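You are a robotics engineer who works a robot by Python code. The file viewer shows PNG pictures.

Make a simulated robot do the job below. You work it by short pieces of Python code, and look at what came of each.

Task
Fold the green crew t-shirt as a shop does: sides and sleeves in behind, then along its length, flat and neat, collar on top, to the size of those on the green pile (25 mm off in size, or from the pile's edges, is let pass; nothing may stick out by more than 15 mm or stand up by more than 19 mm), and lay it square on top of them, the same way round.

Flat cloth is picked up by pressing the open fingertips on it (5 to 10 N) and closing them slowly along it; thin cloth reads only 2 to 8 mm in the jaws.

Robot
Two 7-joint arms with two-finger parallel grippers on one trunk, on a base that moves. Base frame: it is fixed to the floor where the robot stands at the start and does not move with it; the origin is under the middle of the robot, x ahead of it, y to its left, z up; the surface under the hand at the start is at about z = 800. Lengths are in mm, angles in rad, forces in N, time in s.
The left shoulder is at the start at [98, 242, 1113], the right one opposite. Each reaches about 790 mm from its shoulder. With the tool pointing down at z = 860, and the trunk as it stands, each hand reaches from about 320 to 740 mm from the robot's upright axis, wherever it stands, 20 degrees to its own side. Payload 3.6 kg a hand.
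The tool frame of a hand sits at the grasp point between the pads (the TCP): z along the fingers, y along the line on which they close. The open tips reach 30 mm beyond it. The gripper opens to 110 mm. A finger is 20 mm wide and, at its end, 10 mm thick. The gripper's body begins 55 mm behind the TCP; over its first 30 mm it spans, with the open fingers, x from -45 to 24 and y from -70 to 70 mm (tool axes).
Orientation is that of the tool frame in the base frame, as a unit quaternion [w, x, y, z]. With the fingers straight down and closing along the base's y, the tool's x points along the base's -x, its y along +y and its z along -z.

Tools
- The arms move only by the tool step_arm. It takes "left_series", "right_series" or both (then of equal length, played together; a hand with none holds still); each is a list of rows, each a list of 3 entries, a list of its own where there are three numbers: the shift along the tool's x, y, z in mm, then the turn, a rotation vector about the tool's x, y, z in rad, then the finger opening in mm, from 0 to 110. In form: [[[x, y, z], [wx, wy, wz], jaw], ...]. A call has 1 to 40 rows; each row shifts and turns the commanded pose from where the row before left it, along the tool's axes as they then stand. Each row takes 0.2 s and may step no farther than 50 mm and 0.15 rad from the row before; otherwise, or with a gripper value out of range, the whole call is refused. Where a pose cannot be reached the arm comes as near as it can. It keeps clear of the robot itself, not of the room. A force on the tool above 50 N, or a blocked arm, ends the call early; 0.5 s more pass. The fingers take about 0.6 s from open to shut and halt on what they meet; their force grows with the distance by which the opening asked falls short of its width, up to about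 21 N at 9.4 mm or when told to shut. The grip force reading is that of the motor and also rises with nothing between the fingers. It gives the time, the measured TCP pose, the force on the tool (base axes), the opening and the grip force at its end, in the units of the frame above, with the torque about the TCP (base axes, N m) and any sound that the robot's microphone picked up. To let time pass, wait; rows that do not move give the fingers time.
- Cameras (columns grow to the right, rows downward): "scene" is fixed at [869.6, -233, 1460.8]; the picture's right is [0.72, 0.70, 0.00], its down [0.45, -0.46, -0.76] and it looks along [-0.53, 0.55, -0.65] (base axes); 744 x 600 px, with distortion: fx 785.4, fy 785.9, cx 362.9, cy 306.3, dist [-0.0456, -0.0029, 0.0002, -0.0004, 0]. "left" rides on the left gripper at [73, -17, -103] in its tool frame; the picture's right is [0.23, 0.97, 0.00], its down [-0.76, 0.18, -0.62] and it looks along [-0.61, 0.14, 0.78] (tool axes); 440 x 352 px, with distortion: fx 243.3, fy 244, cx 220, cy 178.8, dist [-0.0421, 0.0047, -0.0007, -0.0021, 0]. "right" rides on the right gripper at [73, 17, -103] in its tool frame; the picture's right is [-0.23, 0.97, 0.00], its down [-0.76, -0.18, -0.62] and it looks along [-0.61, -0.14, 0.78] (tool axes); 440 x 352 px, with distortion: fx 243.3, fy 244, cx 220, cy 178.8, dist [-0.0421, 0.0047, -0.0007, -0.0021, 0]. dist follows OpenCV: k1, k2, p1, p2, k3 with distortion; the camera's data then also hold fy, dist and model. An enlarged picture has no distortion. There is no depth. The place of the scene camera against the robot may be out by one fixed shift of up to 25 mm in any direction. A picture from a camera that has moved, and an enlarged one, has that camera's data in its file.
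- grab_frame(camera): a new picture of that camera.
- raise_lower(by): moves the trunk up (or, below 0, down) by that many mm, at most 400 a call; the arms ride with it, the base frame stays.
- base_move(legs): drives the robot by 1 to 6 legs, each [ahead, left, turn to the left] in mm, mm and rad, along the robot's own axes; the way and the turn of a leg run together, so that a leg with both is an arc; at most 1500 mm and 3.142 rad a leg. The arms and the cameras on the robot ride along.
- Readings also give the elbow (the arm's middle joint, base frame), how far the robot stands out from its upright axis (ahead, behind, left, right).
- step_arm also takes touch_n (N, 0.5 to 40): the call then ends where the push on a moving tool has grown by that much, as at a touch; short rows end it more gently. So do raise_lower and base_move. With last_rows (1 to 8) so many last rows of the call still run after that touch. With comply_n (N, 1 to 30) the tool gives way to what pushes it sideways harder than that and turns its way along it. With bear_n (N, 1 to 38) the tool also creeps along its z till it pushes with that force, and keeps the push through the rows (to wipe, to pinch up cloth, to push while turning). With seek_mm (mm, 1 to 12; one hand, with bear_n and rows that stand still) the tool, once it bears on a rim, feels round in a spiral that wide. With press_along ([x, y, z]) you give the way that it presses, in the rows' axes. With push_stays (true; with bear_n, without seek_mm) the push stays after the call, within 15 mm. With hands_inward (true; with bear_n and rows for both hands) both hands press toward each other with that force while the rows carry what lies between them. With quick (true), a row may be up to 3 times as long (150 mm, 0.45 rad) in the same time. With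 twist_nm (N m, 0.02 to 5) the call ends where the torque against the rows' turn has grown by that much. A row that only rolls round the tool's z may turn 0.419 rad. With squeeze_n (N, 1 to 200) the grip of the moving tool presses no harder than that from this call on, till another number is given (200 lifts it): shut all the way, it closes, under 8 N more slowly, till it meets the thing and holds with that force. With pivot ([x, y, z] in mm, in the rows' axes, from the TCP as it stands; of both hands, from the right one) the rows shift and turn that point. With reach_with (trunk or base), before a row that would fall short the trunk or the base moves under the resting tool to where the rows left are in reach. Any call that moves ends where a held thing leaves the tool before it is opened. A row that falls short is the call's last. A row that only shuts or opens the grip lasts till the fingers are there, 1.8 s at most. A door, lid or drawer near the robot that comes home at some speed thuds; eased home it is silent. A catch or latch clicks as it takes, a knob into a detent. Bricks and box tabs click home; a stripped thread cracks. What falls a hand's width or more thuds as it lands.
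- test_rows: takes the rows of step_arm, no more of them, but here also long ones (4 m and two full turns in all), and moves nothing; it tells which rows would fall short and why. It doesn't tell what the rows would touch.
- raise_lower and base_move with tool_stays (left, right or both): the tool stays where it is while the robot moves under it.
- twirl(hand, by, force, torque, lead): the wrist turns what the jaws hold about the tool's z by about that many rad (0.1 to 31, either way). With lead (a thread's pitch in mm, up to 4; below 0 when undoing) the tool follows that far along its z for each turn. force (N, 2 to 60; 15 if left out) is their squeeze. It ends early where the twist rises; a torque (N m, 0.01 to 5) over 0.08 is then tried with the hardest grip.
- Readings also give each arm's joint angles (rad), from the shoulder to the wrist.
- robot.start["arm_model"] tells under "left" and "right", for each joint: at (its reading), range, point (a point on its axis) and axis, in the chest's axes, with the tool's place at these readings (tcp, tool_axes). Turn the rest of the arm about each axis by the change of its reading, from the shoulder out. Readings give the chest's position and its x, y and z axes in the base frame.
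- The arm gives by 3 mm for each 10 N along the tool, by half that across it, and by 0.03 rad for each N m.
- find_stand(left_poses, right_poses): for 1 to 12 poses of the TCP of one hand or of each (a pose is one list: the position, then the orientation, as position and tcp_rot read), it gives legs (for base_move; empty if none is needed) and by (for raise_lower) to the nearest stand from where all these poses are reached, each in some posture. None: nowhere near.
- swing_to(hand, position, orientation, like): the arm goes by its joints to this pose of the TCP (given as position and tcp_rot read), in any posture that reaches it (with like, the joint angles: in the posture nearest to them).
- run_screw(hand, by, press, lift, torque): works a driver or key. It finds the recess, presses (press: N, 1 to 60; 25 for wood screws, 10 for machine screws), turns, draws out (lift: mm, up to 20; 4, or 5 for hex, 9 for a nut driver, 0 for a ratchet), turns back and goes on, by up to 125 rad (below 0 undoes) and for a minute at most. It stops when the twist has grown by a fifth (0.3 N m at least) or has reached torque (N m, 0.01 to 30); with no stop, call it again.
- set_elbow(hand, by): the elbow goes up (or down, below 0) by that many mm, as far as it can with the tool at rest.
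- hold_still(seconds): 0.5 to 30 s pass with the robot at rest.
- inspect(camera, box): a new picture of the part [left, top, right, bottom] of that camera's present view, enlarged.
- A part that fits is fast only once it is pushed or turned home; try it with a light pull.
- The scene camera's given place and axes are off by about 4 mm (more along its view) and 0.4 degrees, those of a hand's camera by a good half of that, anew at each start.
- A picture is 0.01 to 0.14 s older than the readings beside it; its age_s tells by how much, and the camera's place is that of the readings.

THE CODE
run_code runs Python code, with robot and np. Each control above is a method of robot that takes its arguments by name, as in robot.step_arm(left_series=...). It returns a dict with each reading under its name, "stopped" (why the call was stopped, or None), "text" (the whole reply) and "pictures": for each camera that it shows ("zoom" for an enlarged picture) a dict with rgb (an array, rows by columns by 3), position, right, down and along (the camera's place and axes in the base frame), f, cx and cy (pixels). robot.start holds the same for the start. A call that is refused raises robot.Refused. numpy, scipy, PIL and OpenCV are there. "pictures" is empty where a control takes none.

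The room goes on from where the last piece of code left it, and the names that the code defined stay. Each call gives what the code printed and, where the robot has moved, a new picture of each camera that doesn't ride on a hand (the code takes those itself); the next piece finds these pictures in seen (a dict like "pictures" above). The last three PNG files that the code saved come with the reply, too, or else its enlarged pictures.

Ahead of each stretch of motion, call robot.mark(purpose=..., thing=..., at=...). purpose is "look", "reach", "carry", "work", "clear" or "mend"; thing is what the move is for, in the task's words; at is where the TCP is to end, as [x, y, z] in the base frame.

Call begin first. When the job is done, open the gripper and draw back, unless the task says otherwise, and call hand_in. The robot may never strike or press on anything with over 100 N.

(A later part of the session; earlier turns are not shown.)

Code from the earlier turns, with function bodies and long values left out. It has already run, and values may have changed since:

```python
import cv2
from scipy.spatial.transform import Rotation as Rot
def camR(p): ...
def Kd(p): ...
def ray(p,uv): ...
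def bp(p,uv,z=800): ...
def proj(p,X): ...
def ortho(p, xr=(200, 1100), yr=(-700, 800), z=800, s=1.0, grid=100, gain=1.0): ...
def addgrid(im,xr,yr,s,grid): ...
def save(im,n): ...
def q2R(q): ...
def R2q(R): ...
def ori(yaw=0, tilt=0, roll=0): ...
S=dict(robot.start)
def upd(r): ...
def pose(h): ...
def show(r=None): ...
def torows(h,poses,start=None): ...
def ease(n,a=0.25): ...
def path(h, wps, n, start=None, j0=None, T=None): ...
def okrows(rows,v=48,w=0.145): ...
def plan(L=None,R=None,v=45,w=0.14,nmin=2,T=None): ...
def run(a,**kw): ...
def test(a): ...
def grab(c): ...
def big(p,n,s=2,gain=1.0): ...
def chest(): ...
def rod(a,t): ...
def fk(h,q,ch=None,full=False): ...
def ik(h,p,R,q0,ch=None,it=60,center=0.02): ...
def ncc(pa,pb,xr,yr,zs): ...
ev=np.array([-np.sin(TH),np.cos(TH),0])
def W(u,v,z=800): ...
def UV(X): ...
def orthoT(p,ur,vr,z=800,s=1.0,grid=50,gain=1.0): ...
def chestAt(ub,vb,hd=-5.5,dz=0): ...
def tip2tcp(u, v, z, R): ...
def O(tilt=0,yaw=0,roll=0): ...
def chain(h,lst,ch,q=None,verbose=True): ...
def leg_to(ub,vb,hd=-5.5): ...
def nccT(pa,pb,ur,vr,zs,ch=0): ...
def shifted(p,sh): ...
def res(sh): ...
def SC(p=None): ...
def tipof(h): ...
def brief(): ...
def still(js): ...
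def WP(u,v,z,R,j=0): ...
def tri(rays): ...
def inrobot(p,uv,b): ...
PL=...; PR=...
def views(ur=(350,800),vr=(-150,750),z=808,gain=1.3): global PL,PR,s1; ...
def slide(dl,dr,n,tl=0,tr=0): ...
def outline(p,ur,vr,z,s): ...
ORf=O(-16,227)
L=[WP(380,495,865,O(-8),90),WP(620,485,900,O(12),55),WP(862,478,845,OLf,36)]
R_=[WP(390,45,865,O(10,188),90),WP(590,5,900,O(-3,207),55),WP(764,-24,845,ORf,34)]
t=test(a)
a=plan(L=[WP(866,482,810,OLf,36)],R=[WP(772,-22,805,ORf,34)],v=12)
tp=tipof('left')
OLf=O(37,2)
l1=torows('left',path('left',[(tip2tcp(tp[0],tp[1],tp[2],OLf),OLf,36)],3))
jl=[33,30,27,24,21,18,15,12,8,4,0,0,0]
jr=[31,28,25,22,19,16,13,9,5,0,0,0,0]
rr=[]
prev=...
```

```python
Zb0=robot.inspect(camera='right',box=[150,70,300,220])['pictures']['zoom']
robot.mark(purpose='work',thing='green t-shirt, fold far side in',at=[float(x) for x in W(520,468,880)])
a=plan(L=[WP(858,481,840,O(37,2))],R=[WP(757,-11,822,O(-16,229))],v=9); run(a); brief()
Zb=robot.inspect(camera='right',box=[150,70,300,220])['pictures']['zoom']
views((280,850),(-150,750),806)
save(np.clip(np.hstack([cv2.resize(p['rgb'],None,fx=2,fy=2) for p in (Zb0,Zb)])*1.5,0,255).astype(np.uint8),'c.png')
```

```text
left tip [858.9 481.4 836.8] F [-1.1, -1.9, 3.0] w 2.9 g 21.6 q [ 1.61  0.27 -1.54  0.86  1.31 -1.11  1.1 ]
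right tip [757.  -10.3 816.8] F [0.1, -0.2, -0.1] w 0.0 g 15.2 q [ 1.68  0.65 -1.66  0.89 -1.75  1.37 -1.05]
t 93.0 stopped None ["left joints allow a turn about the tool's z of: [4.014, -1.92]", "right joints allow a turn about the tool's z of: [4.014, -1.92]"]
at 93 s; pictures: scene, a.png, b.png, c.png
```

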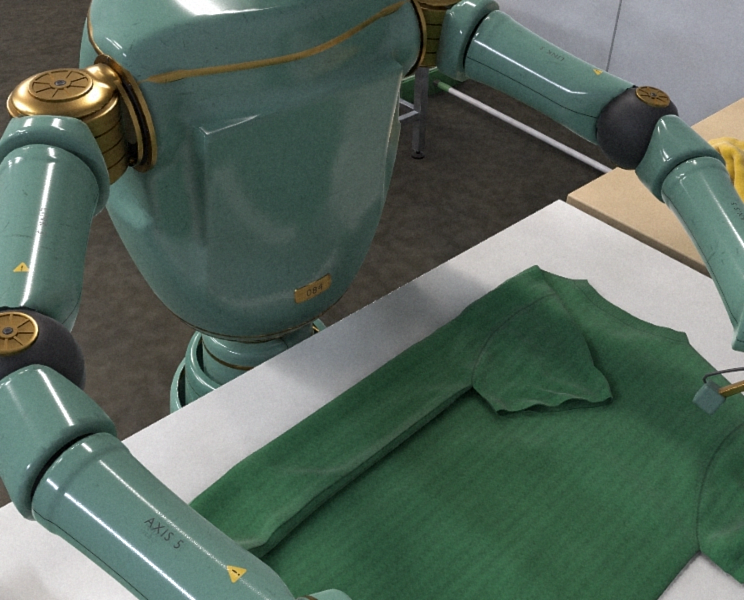

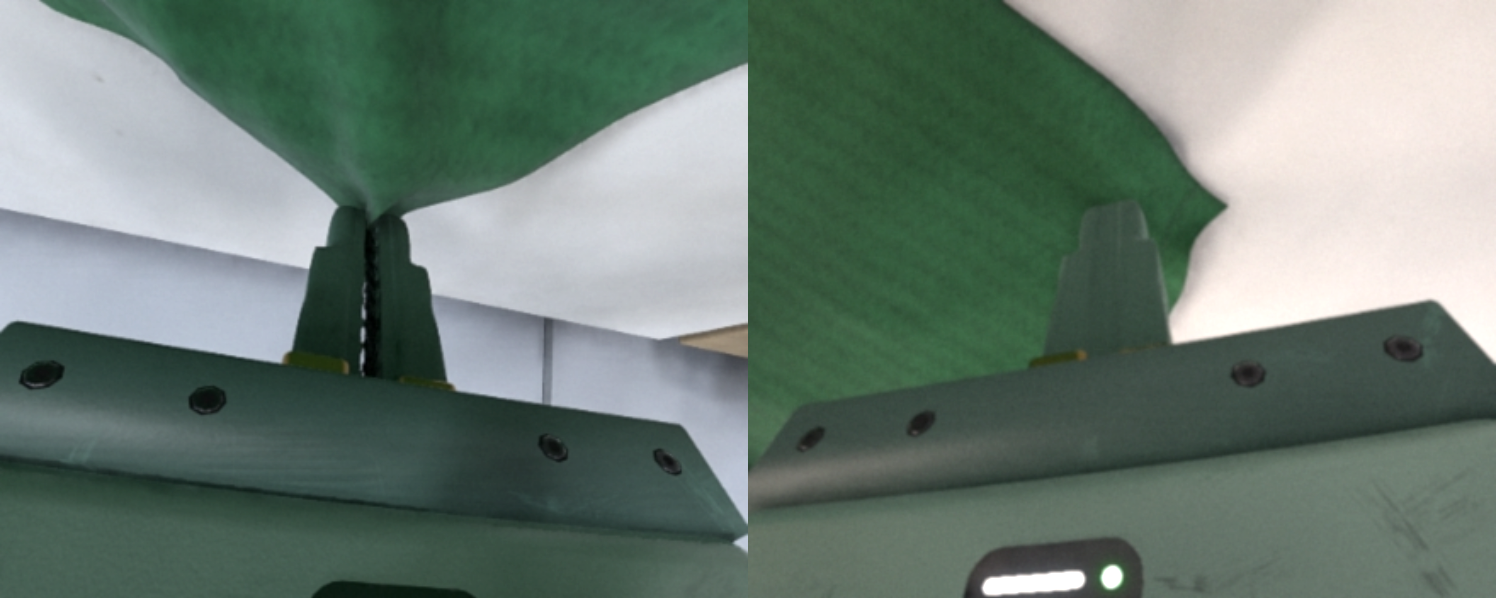

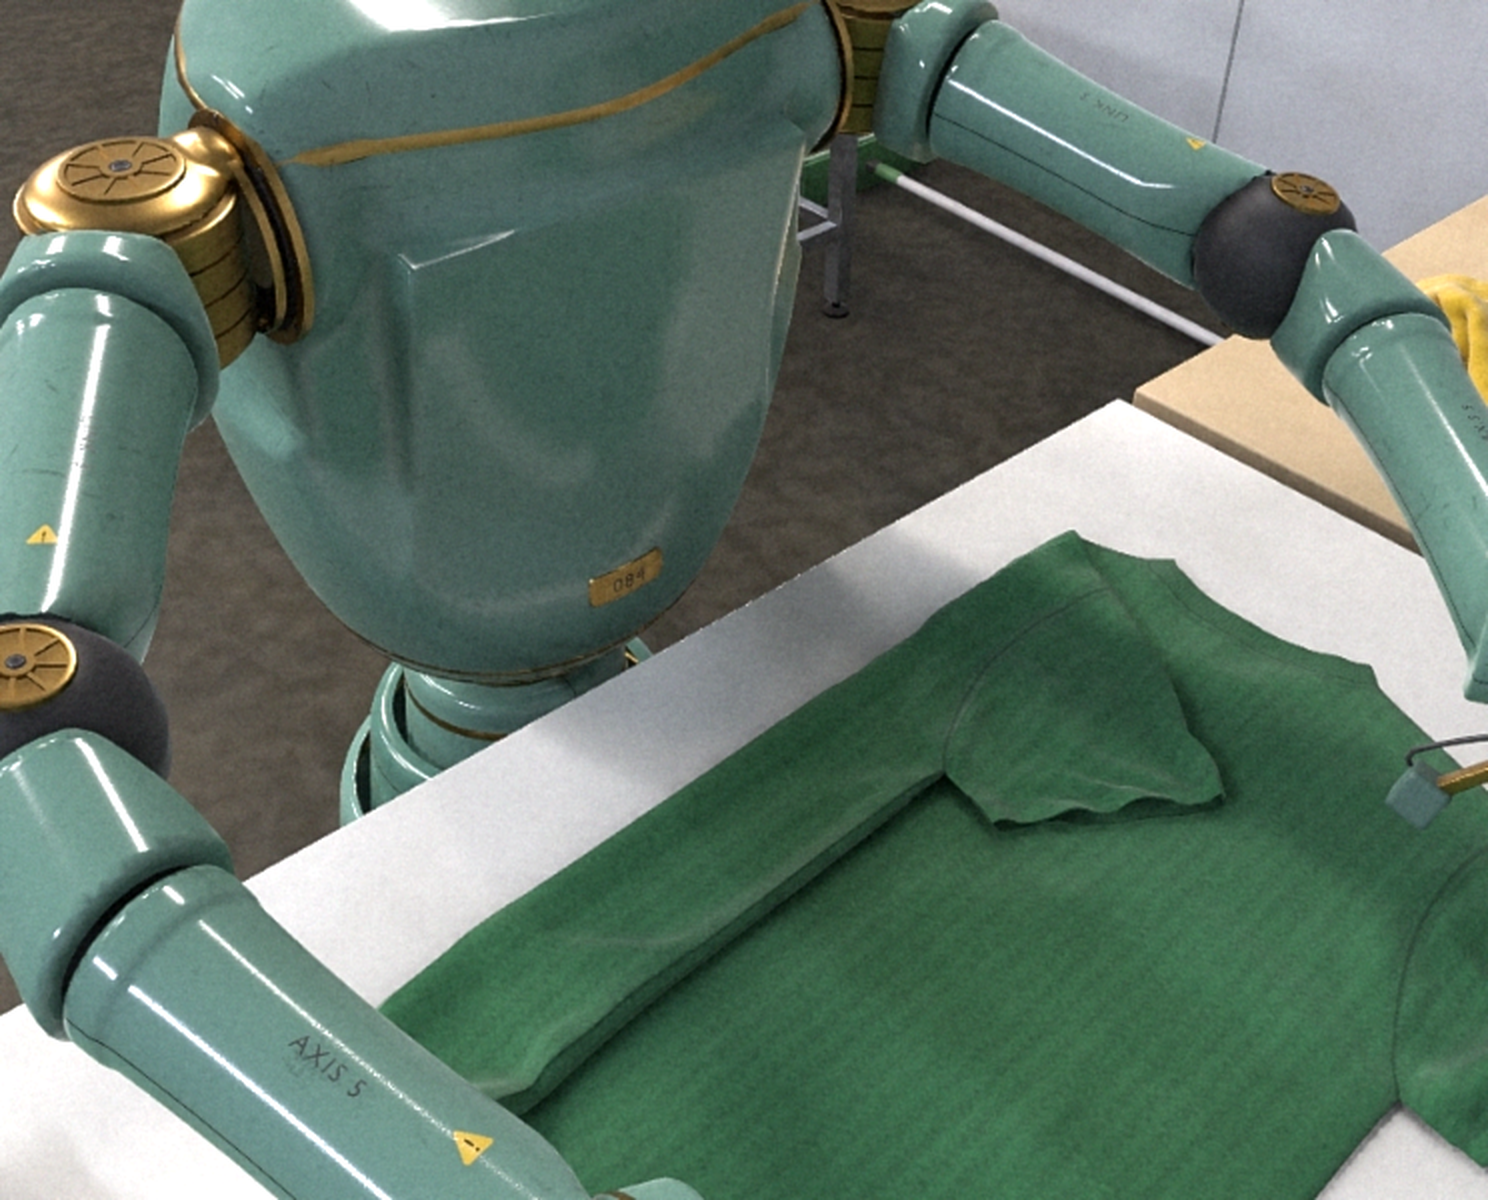

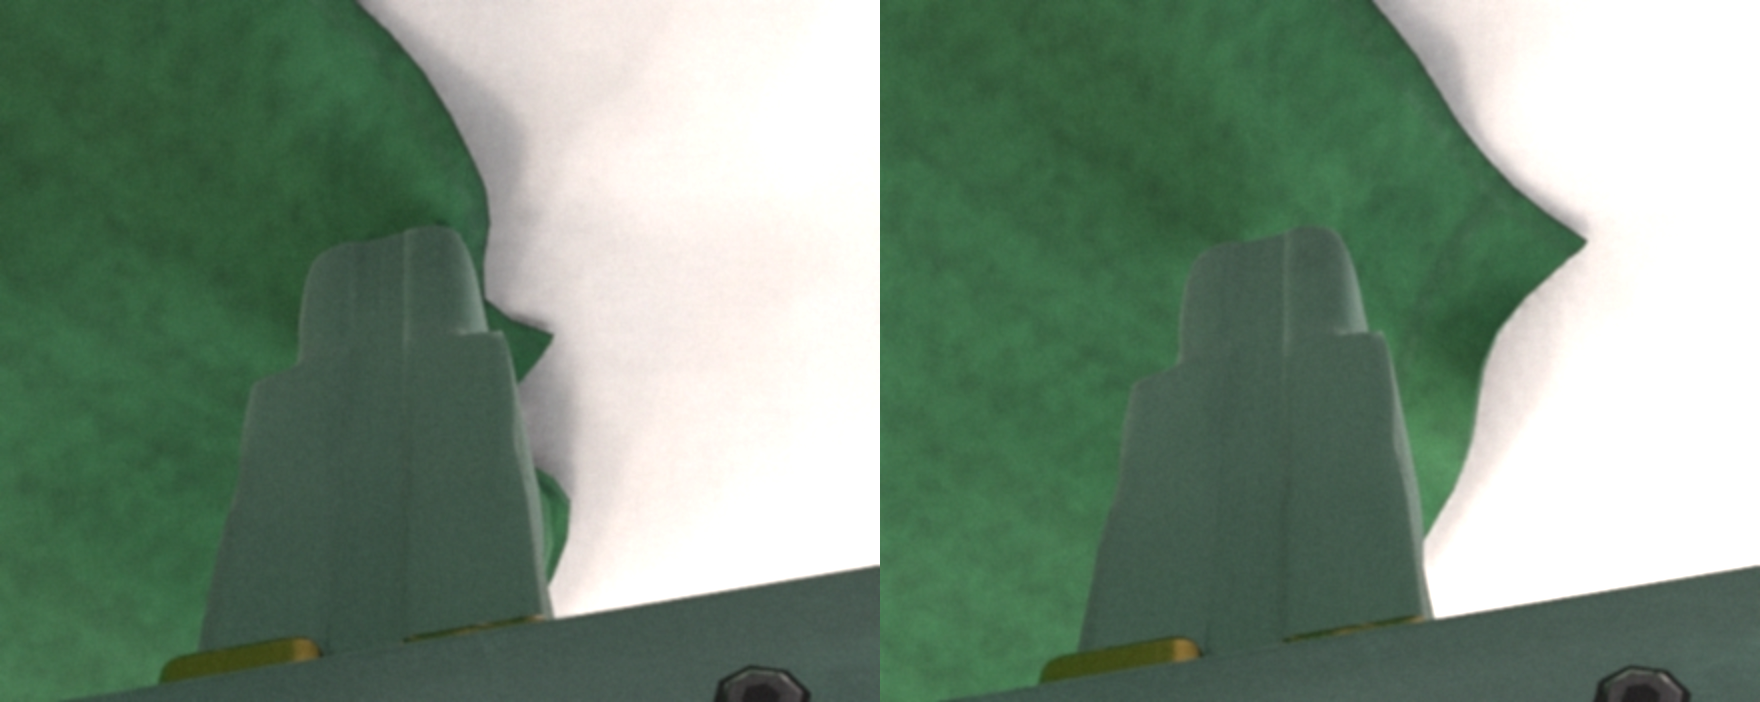

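```python
C=UV(bp(Zb,[[353.5,120]],800))[0]; print(C)
robot.mark(purpose='mend',thing='green t-shirt, far hem corner',at=[float(x) for x in W(763,-15,828)])
d=np.array([-0.731,0.682]); c=C[:2]+d*45-np.array([0.68,0.73])*6
a=plan(R=[WP(c[0],c[1],820,ORf,50),WP(c[0],c[1],804,ORf,50)],v=6,nmin=6,T=[0,1,2]); run(a)
run(dict(right_series=still([50]*7)),bear_n=8); brief()
big(robot.inspect(camera='right',box=[130,50,330,220])['pictures']['zoom'],'a.png',gain=1.5)
jr=np.linspace(50,0,21)[1:]; rr=[]; prev=50
for j in [47,47,44,44,41,41,38,38,35,35,32,32,29,29,26,26,23,23,20,20,17,17,14,14,10,10,5,5,0,0,0]:
    rr.append([[0,-0.5 if j>0 else 0,0],[0,0,0],float(j)])
run(dict(right_series=rr),bear_n=8); brief()
big(robot.inspect(camera='right',box=[130,50,330,220])['pictures']['zoom'],'b.png',gain=1.5)
save(orthoT(SC(),(280,850),(-150,750),806,1.6,gain=1.15),'c.png')
```

```text
[792.6 -33.2 800. ]
left tip [858.2 481.8 836. ] F [-0.9, -2.0, 3.1] w 2.9 g 21.2 q [ 1.61  0.27 -1.54  0.85  1.3  -1.11  1.1 ]
right tip [757.4  -5.6 797.2] F [-0.9, -1.4, 7.7] w 49.9 g 0.3 q [ 1.64  0.62 -1.66  0.87 -1.76  1.34 -1.  ]
t 96.8 stopped None ["right joints allow a turn about the tool's z of: [4.014, -1.92]"]
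left tip [858.2 481.8 836. ] F [-1.0, -2.1, 3.1] w 2.9 g 21.0 q [ 1.61  0.27 -1.54  0.85  1.3  -1.11  1.1 ]
right tip [748.3   4.5 797.1] F [0.9, -0.3, 8.5] w 4.8 g 4.4 q [ 1.64  0.66 -1.66  0.97 -1.78  1.32 -0.93]
t 115.0 stopped None ["right joints allow a turn about the tool's z of: [4.014, -2.094]"]
at 115 s; pictures: scene, a.png, b.png, c.png
```

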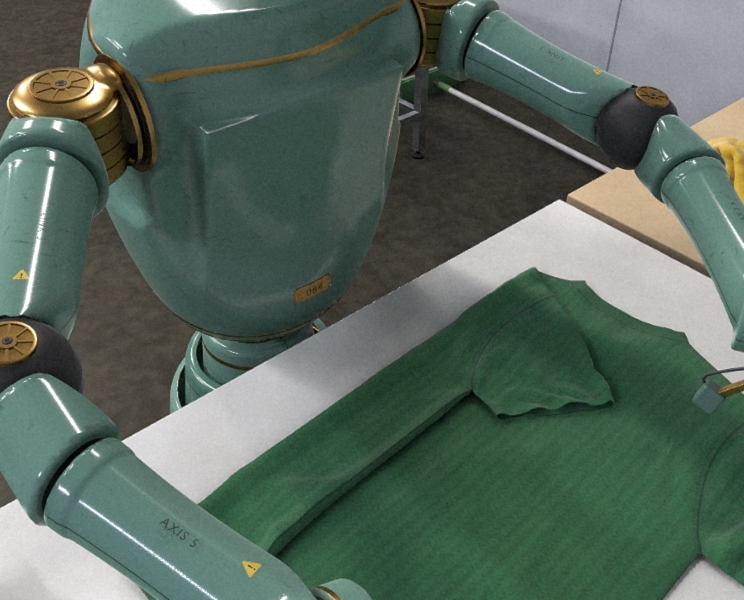

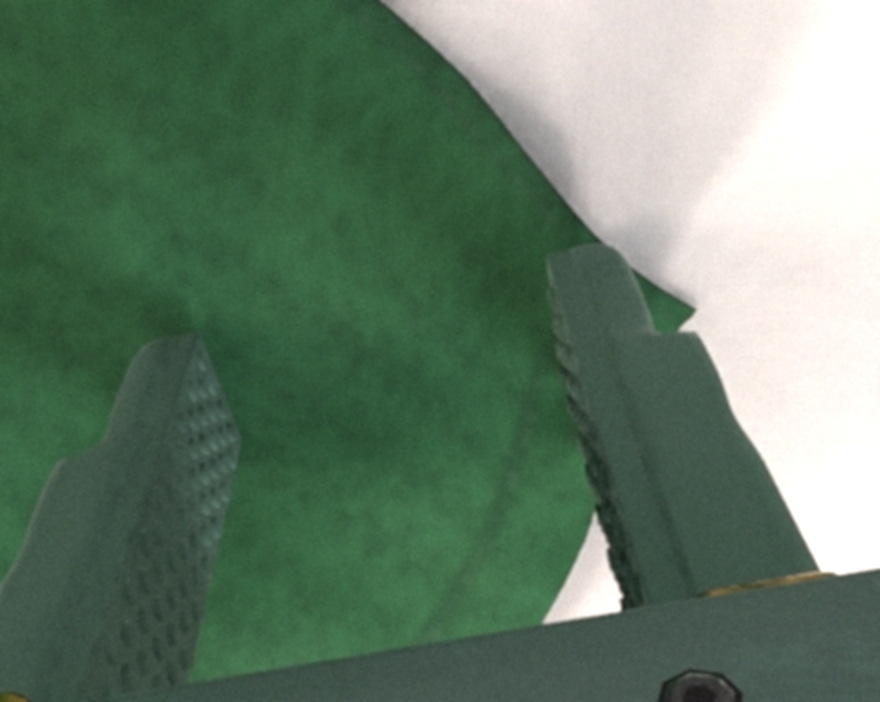

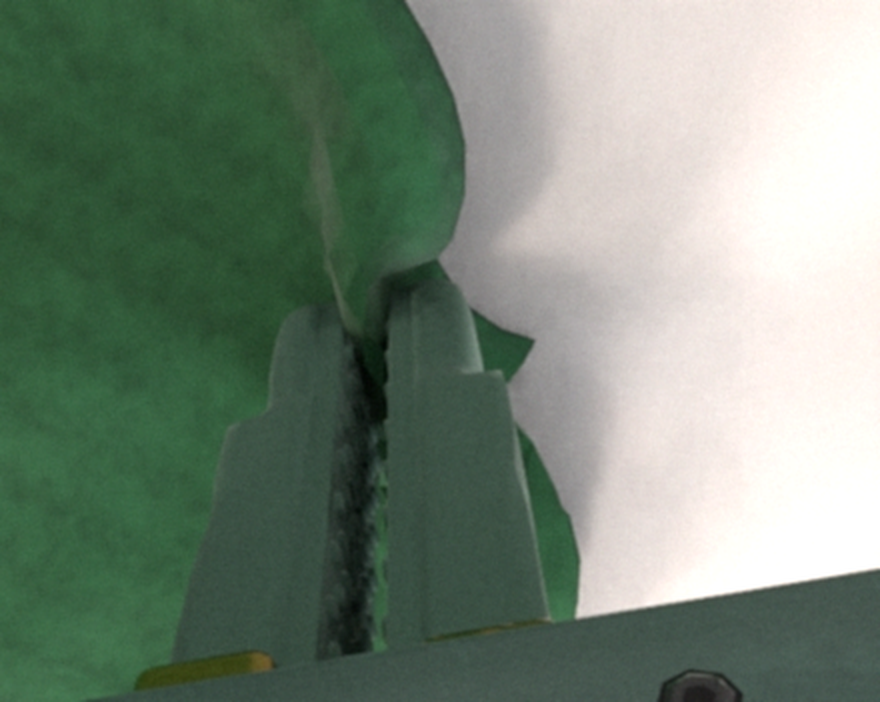

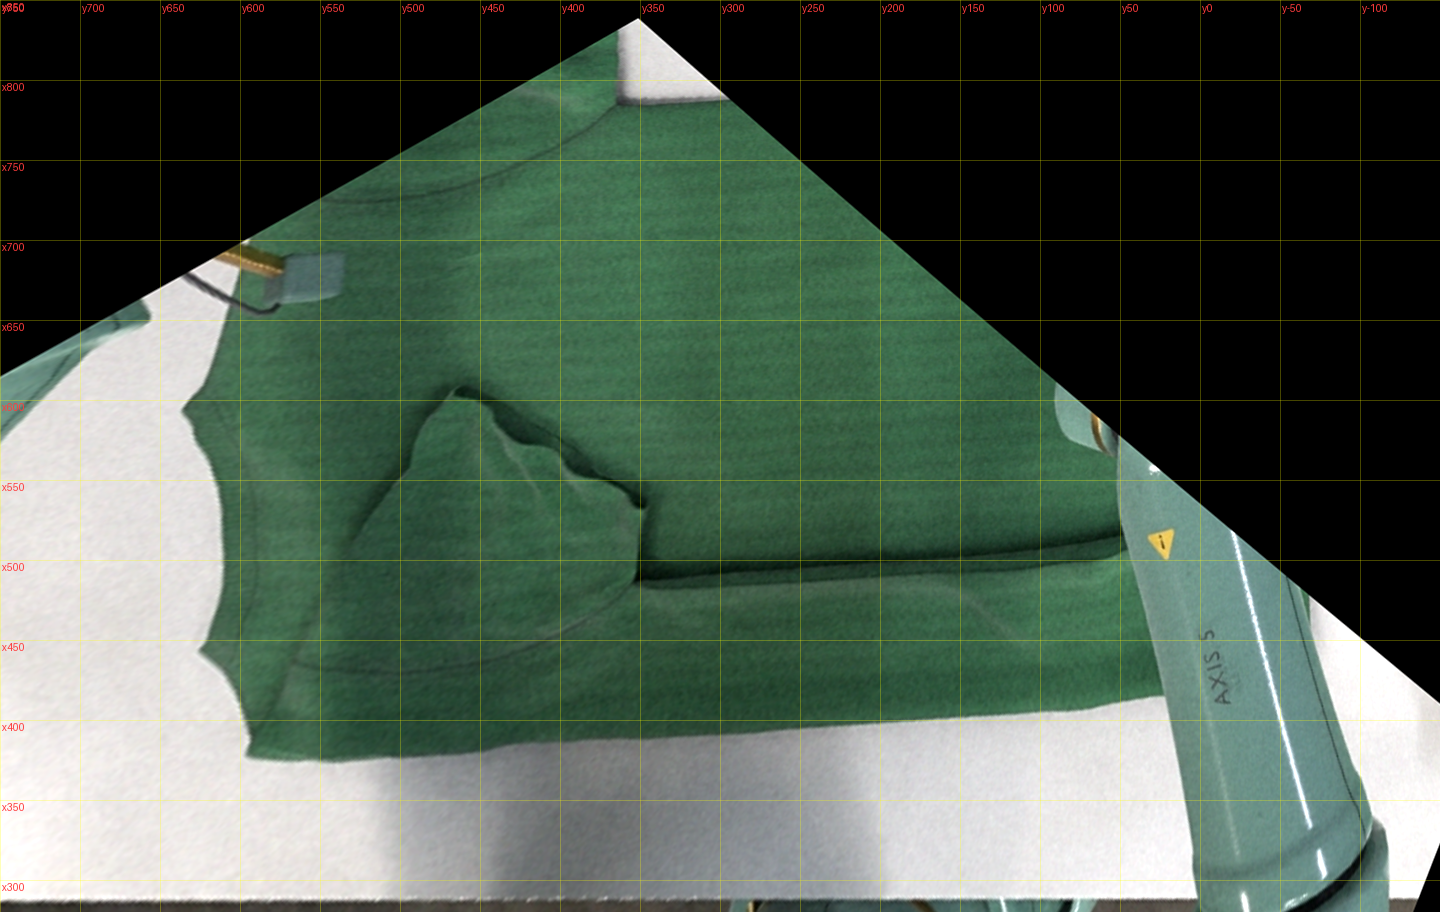

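```python
def OV(th,yaw,t=0): return Rot.from_rotvec(-np.radians(th)*ev)*O(t,yaw)
def lowest(h,p,R):
    cy=-17 if h=='left' else 17
    pts=[[x,y,z] for x in(-45,26) for y in(-72,72) for z in(-55,-110)]+[[73+a,cy+b,-103+c] for a in(-20,25) for b in(-20,20) for c in(-25,15)]
    return round(float((p+R.apply(pts))[:,2].min()),1)
L=[WP(800,478,915,O(38,2)),WP(740,475,953,O(38,2)),WP(676,471,972,O(38,2))]
R_=[WP(738,5,828,OV(6,240,-12)),WP(722,5,842,OV(20,256,-6)),WP(704,4,848,OV(32,270))]
print([lowest('right',w[0],w[1]) for w in R_])
a=plan(L=L,R=R_,v=22,w=0.13,T=[0,1.3,2.2,3]); print(len(a['left_series'])); t=test(a)
if 'every row' in t['text']:
    robot.mark(purpose='work',thing='green t-shirt, fold far side in',at=[float(x) for x in W(520,463,880)])
    run(a); brief(); views((280,850),(-150,750),806)
```

```text
[893.2, 889.4, 881.9]
14
every row is in reach
left tip [676.8 470.9 971.7] F [-1.1, -2.2, 2.8] w 2.9 g 21.0 q [ 1.89  0.69 -1.57  1.96  1.55 -1.72  1.87]
right tip [702.9   4.2 843.6] F [0.3, 0.6, -0.2] w 4.3 g 3.7 q [ 1.78  0.99 -1.82  1.77 -2.4   1.12 -0.89]
t 118.4 stopped None ["left joints allow a turn about the tool's z of: [4.887, -1.047]", "right joints allow a turn about the tool's z of: [4.363, -2.443]"]
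at 119 s; pictures: scene, a.png, b.png, c.png
```

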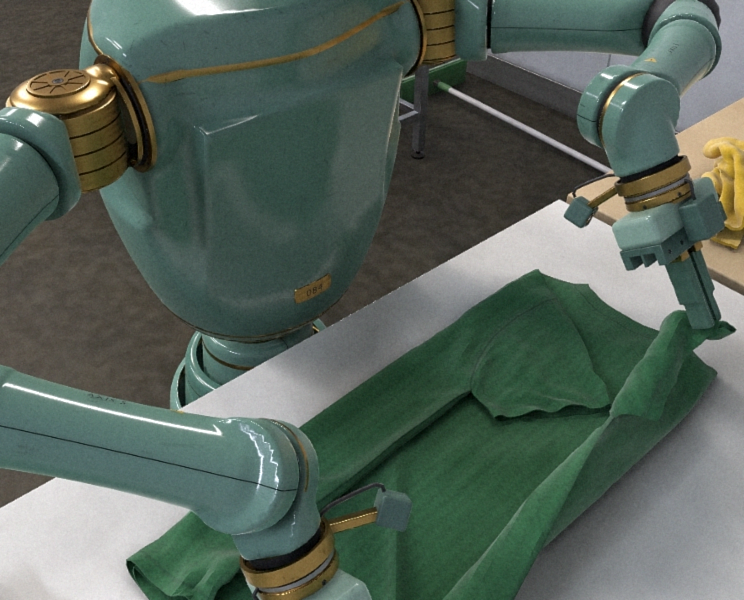

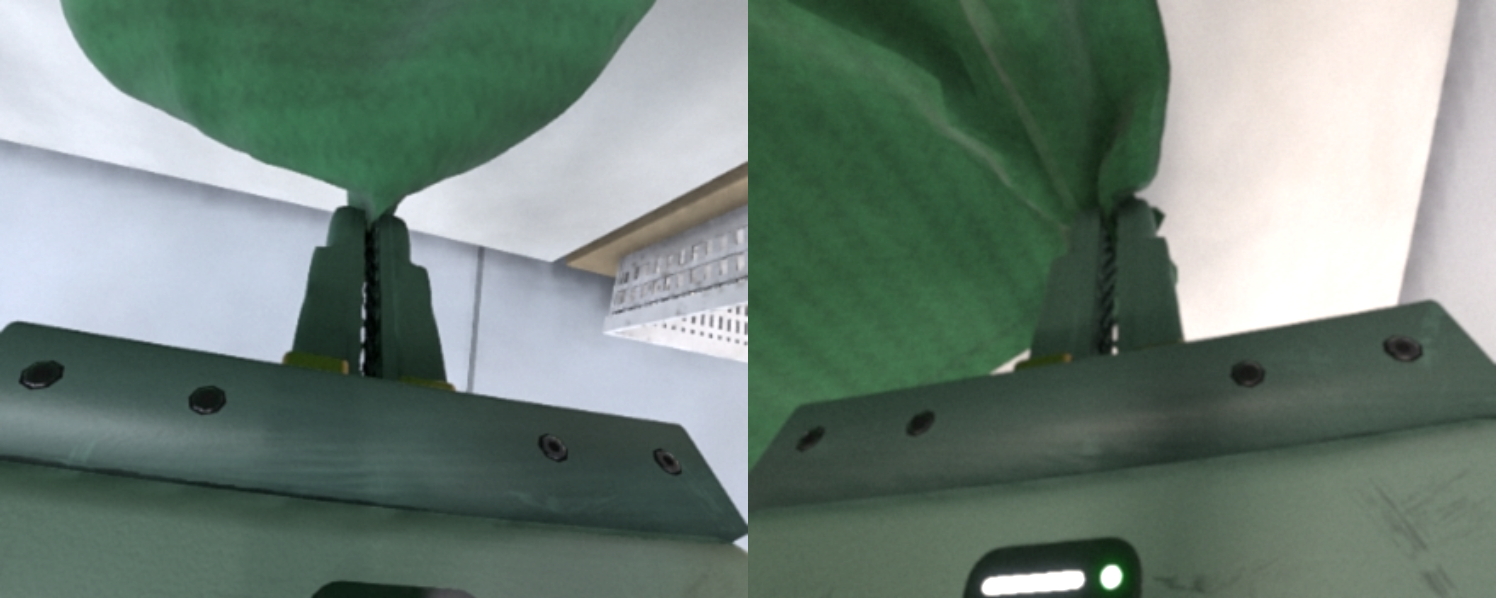

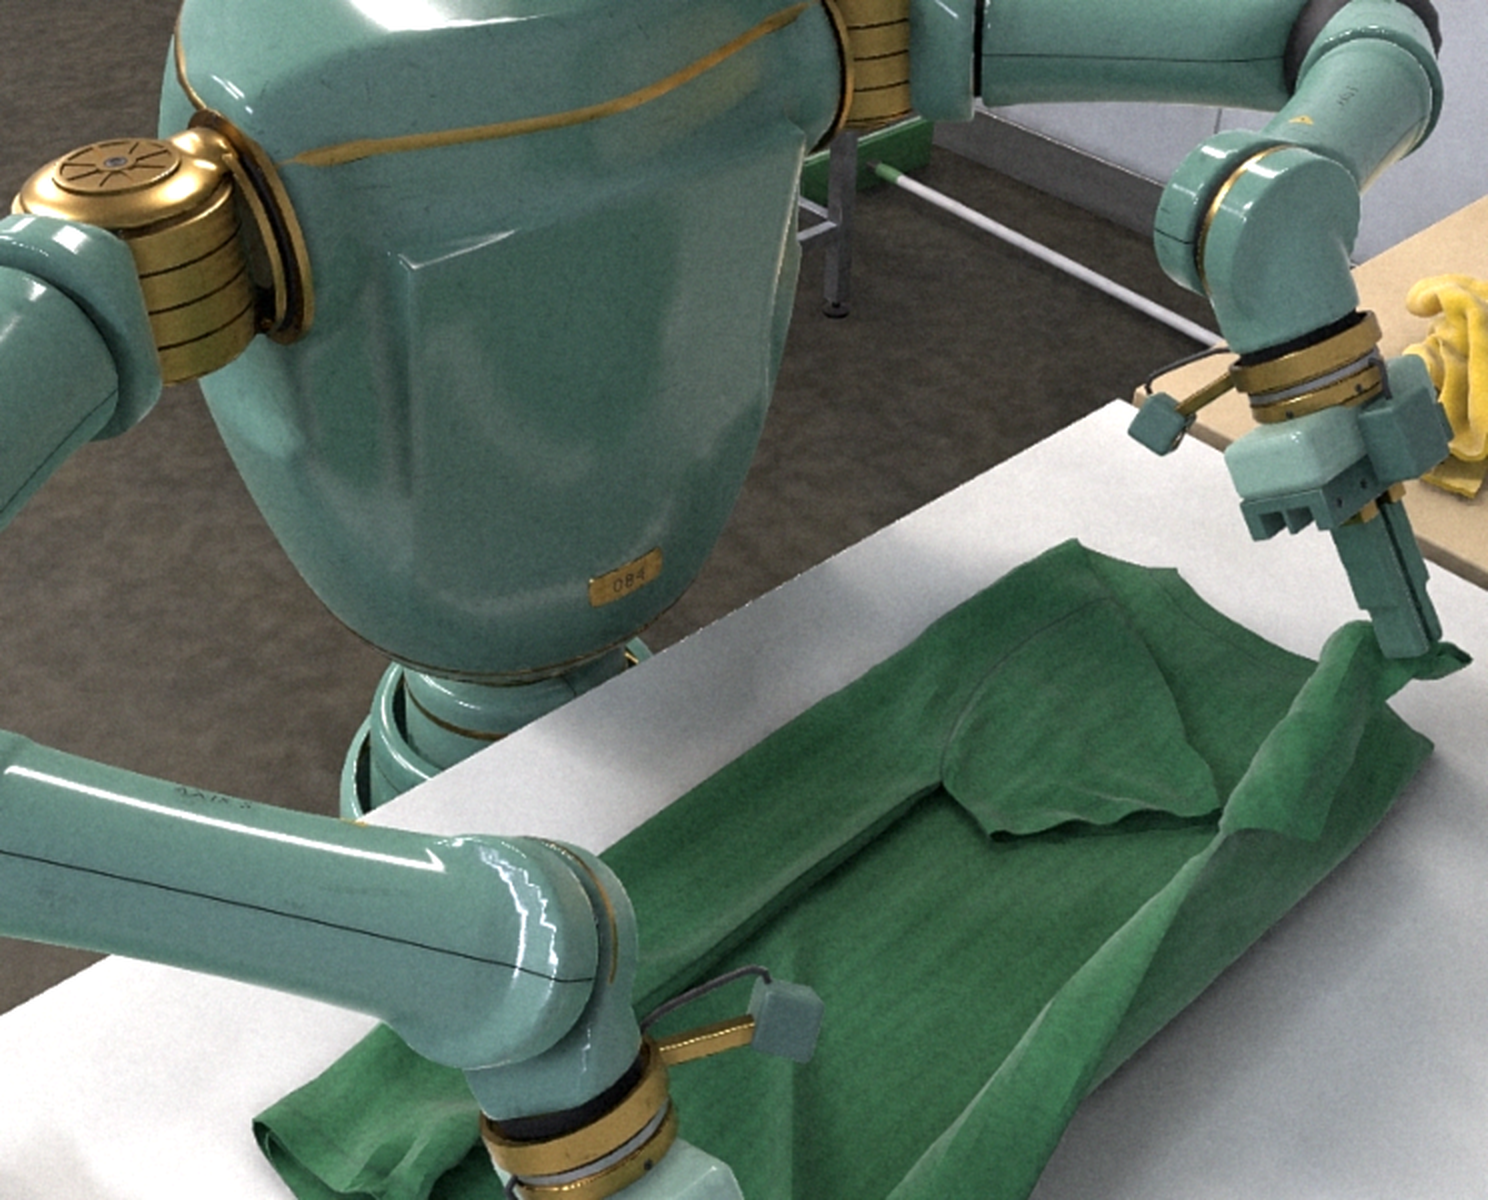

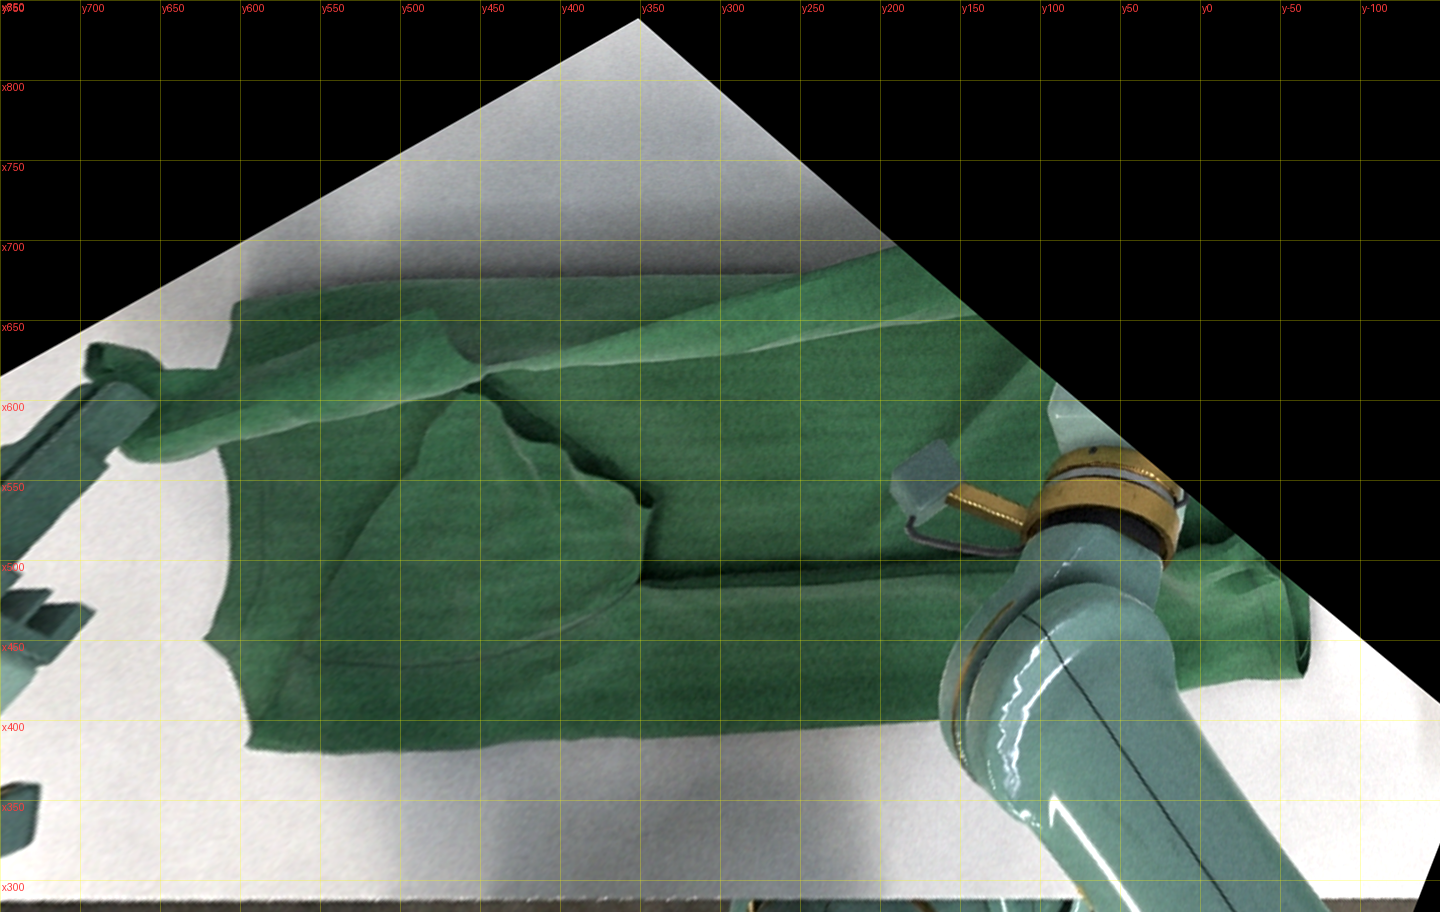

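```python
L=[WP(600,467,922,O(36,3)),WP(535,464,862,O(32,3))]
R_=[WP(686,3,848,OV(45,262)),WP(666,2,836,OV(50,268))]
print([lowest('right',w[0],w[1]) for w in R_],[lowest('left',w[0],w[1]) for w in L])
a=plan(L=L,R=R_,v=22,w=0.13,T=[0,1,2]); print(len(a['left_series'])); t=test(a)
if 'every row' in t['text']:
    run(a); brief(); views((280,850),(-150,750),806)
```

```text
[853.5, 834.3] [964.0, 913.8]
11
right hand would fall short: row 8, 9, 10 (row 8: joint 5 at its end (1 is at the shoulder); short by 5.0 mm and 0.035 rad; another posture of the arm reaches the last pose; with reach_with the robot looks for a place from which the rows are in reach)
at 119 s; pictures: scene
```

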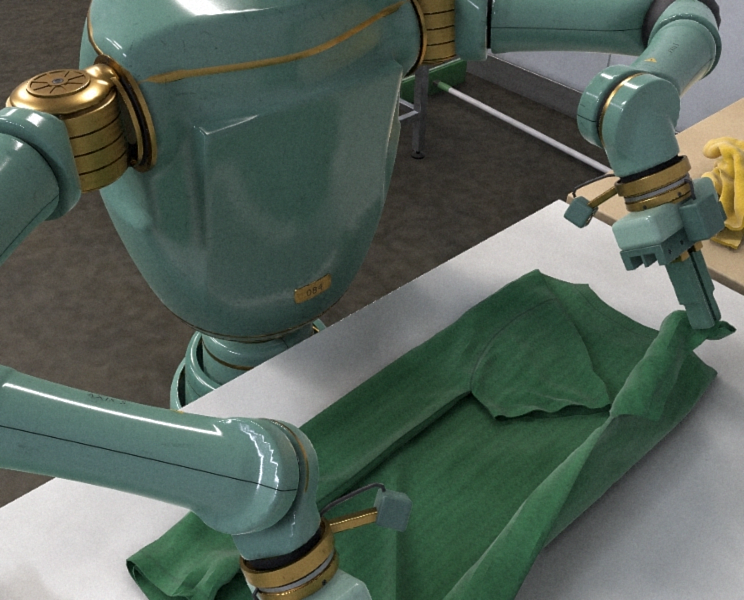

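```python
R_=[WP(686,3,848,OV(42,262)),WP(666,2,836,OV(44,266))]
a=plan(L=L,R=R_,v=22,w=0.13,T=[0,1,2]); print(len(a['left_series'])); t=test(a)
if 'every row' in t['text']:
    run(a); brief(); views((280,850),(-150,750),806)
```

```text
11
every row is in reach
left tip [534.4 463.5 861.7] F [-0.7, -2.1, 2.7] w 2.9 g 20.9 q [ 1.76  0.73 -1.79  2.4   1.42 -1.86  2.39]
right tip [666.1   2.1 836.5] F [-0.3, 0.8, 0.2] w 4.3 g 2.9 q [ 1.64  1.14 -1.8   2.03 -2.85  1.07 -0.5 ]
t 121.7 stopped None ["left joints allow a turn about the tool's z of: [5.585, -0.524]", "right joints allow a turn about the tool's z of: [3.665, -2.793]"]
at 122 s; pictures: scene, a.png, b.png, c.png
```

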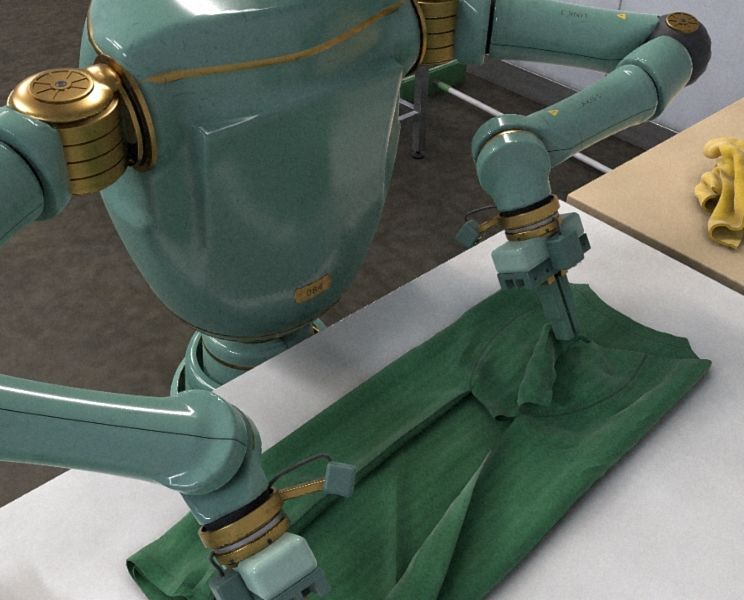

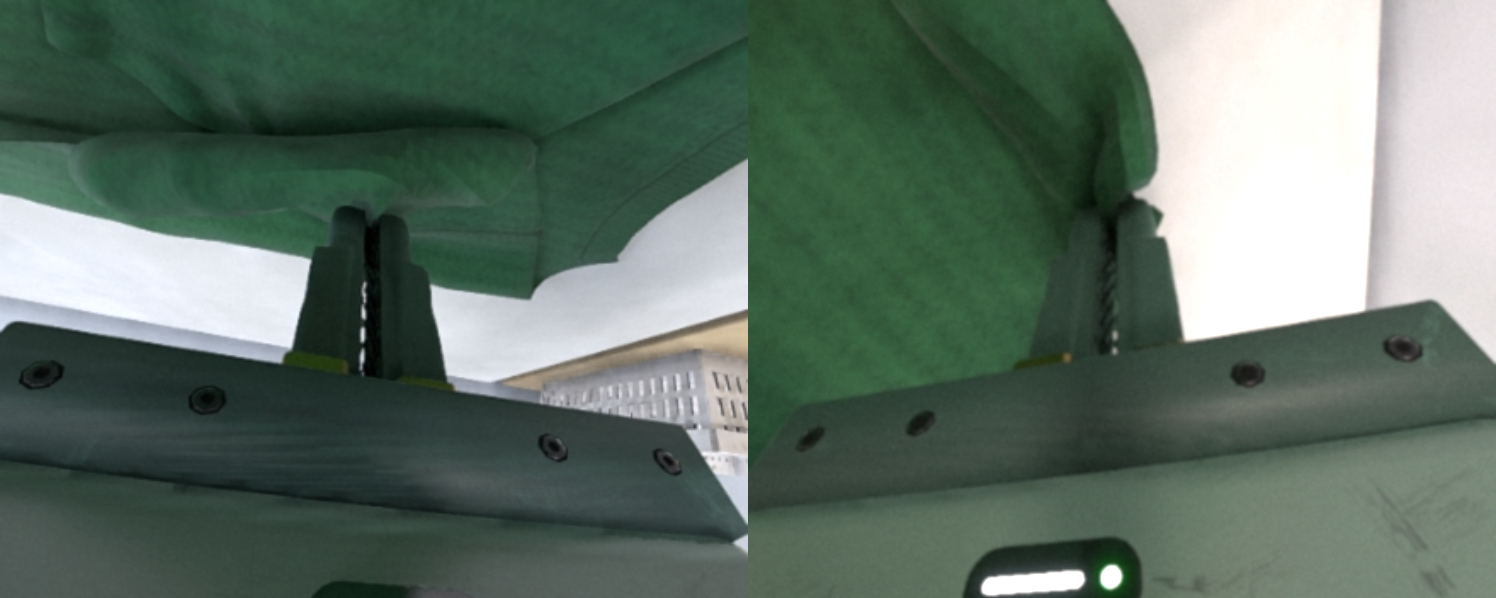

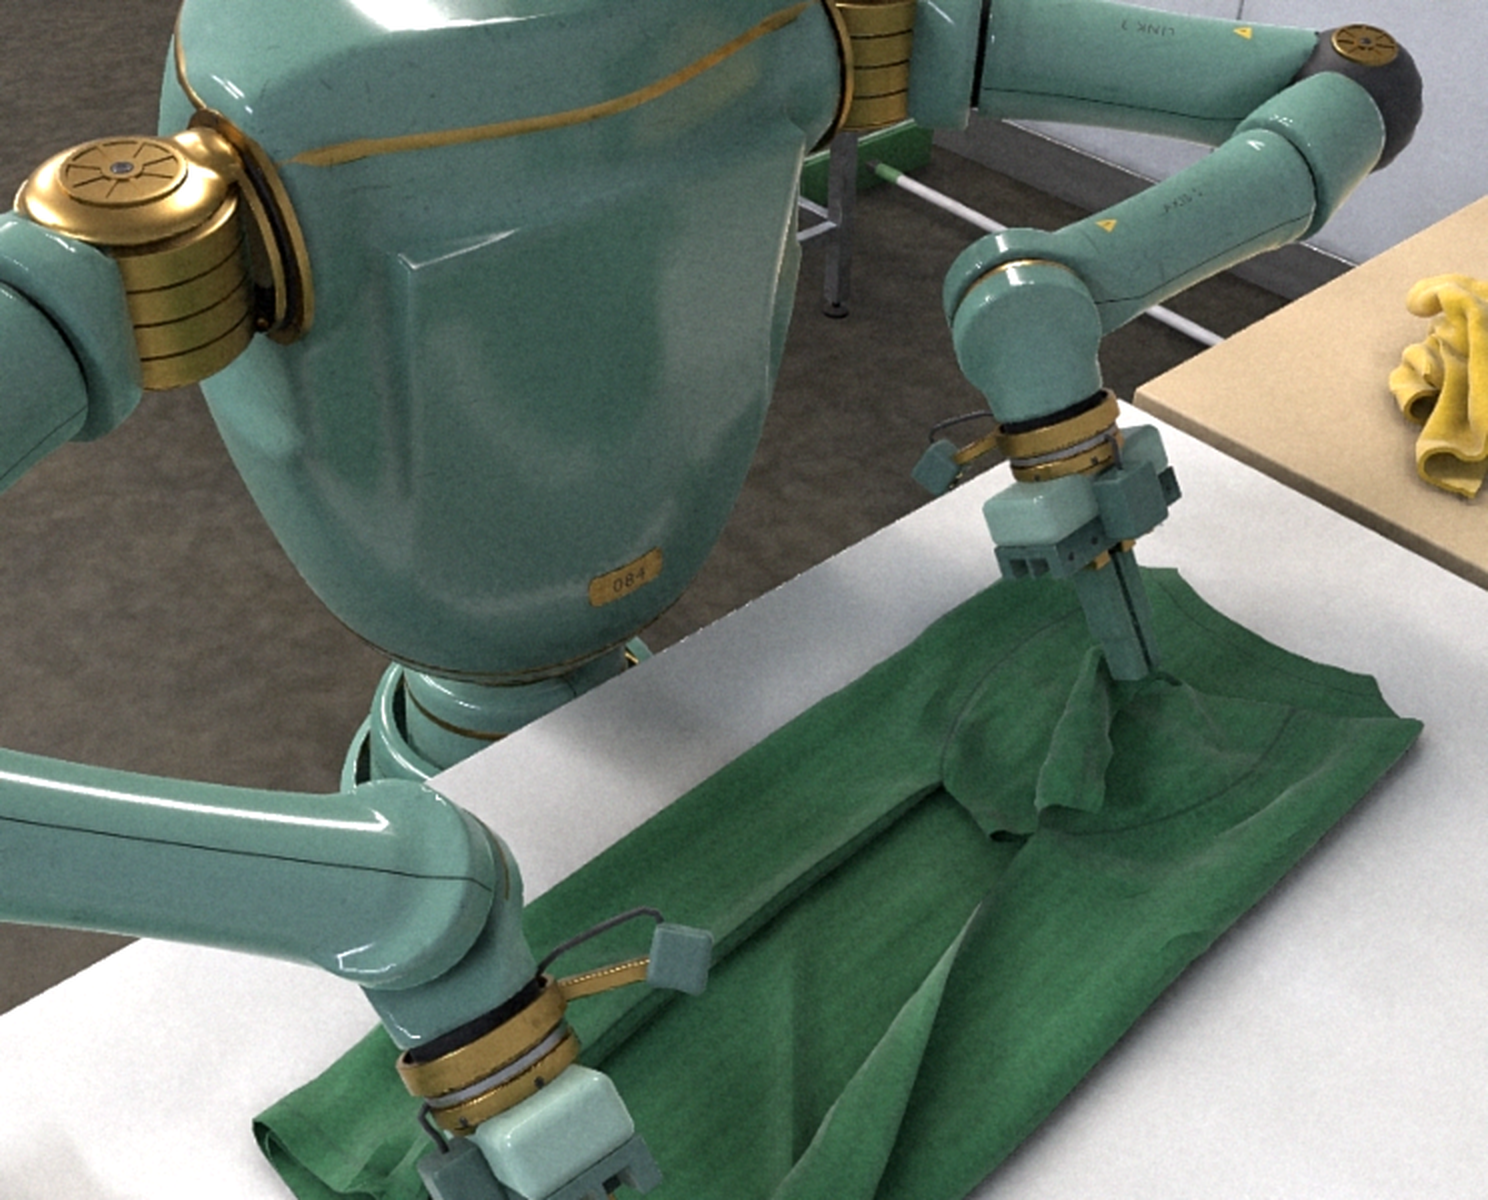

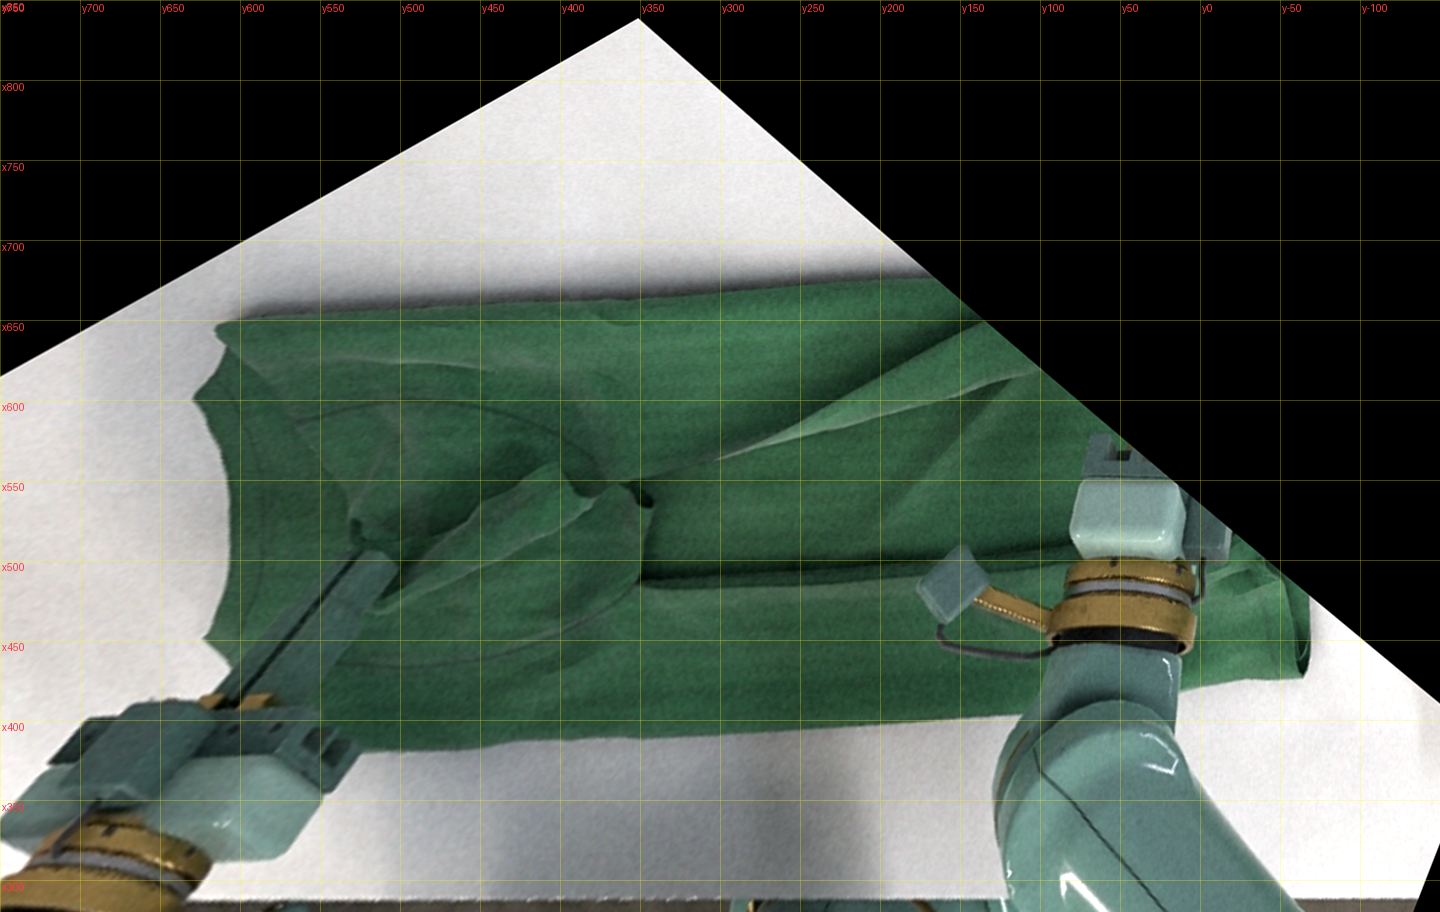

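```python
robot.mark(purpose='clear',thing='green t-shirt, far side fold',at=[float(x) for x in W(600,450,930)])
L=[WP(524,463,850,O(30,3),0),WP(522,463,849,O(30,3),36)]
R_=[WP(660,1,829,OV(38,266),0),WP(657,1,831,OV(36,266),24)]
print([lowest('right',w[0],w[1]) for w in R_])
a=plan(L=L,R=R_,v=6,nmin=5,T=[0,1,2]); t=test(a); run(a); brief()
L=[WP(528,461,885,O(22,5),44),WP(600,445,905,O(-5,15),56)]
R_=[WP(632,1,872,OV(25,258),30),WP(672,10,935,O(0,215),40)]
a=plan(L=L,R=R_,v=25,w=0.14,T=[0,1,2.6]); t=test(a)
if 'every row' in t['text']:
    run(a); brief(); views((280,850),(-150,750),808)
```

```text
[849.9, 855.7]
every row is in reach
left tip [522.3 462.2 849. ] F [-1.1, -1.6, 2.5] w 36.0 g 0.1 q [ 1.74  0.72 -1.81  2.41  1.42 -1.86  2.4 ]
right tip [657.1   0.9 830.8] F [-0.4, 0.3, 0.1] w 24.2 g 0.0 q [ 1.69  1.12 -1.81  2.   -2.65  1.13 -0.64]
t 123.9 stopped None ["left joints allow a turn about the tool's z of: [5.585, -0.524]", "right joints allow a turn about the tool's z of: [4.014, -2.793]"]
every row is in reach
left tip [600.2 445.7 905. ] F [0.7, 0.5, -0.1] w 55.9 g 0.0 q [ 1.89  0.54 -1.66  1.64  2.33 -1.87  1.95]
right tip [672.2  10.2 934.9] F [0.0, 0.0, 0.1] w 40.3 g 0.2 q [ 1.99  0.77 -1.75  1.36 -2.03  1.89 -0.64]
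t 127.1 stopped None ["left joints allow a turn about the tool's z of: [5.585, -1.571]", "right joints allow a turn about the tool's z of: [4.014, -2.269]"]
at 127 s; pictures: scene, a.png, b.png, c.png
```

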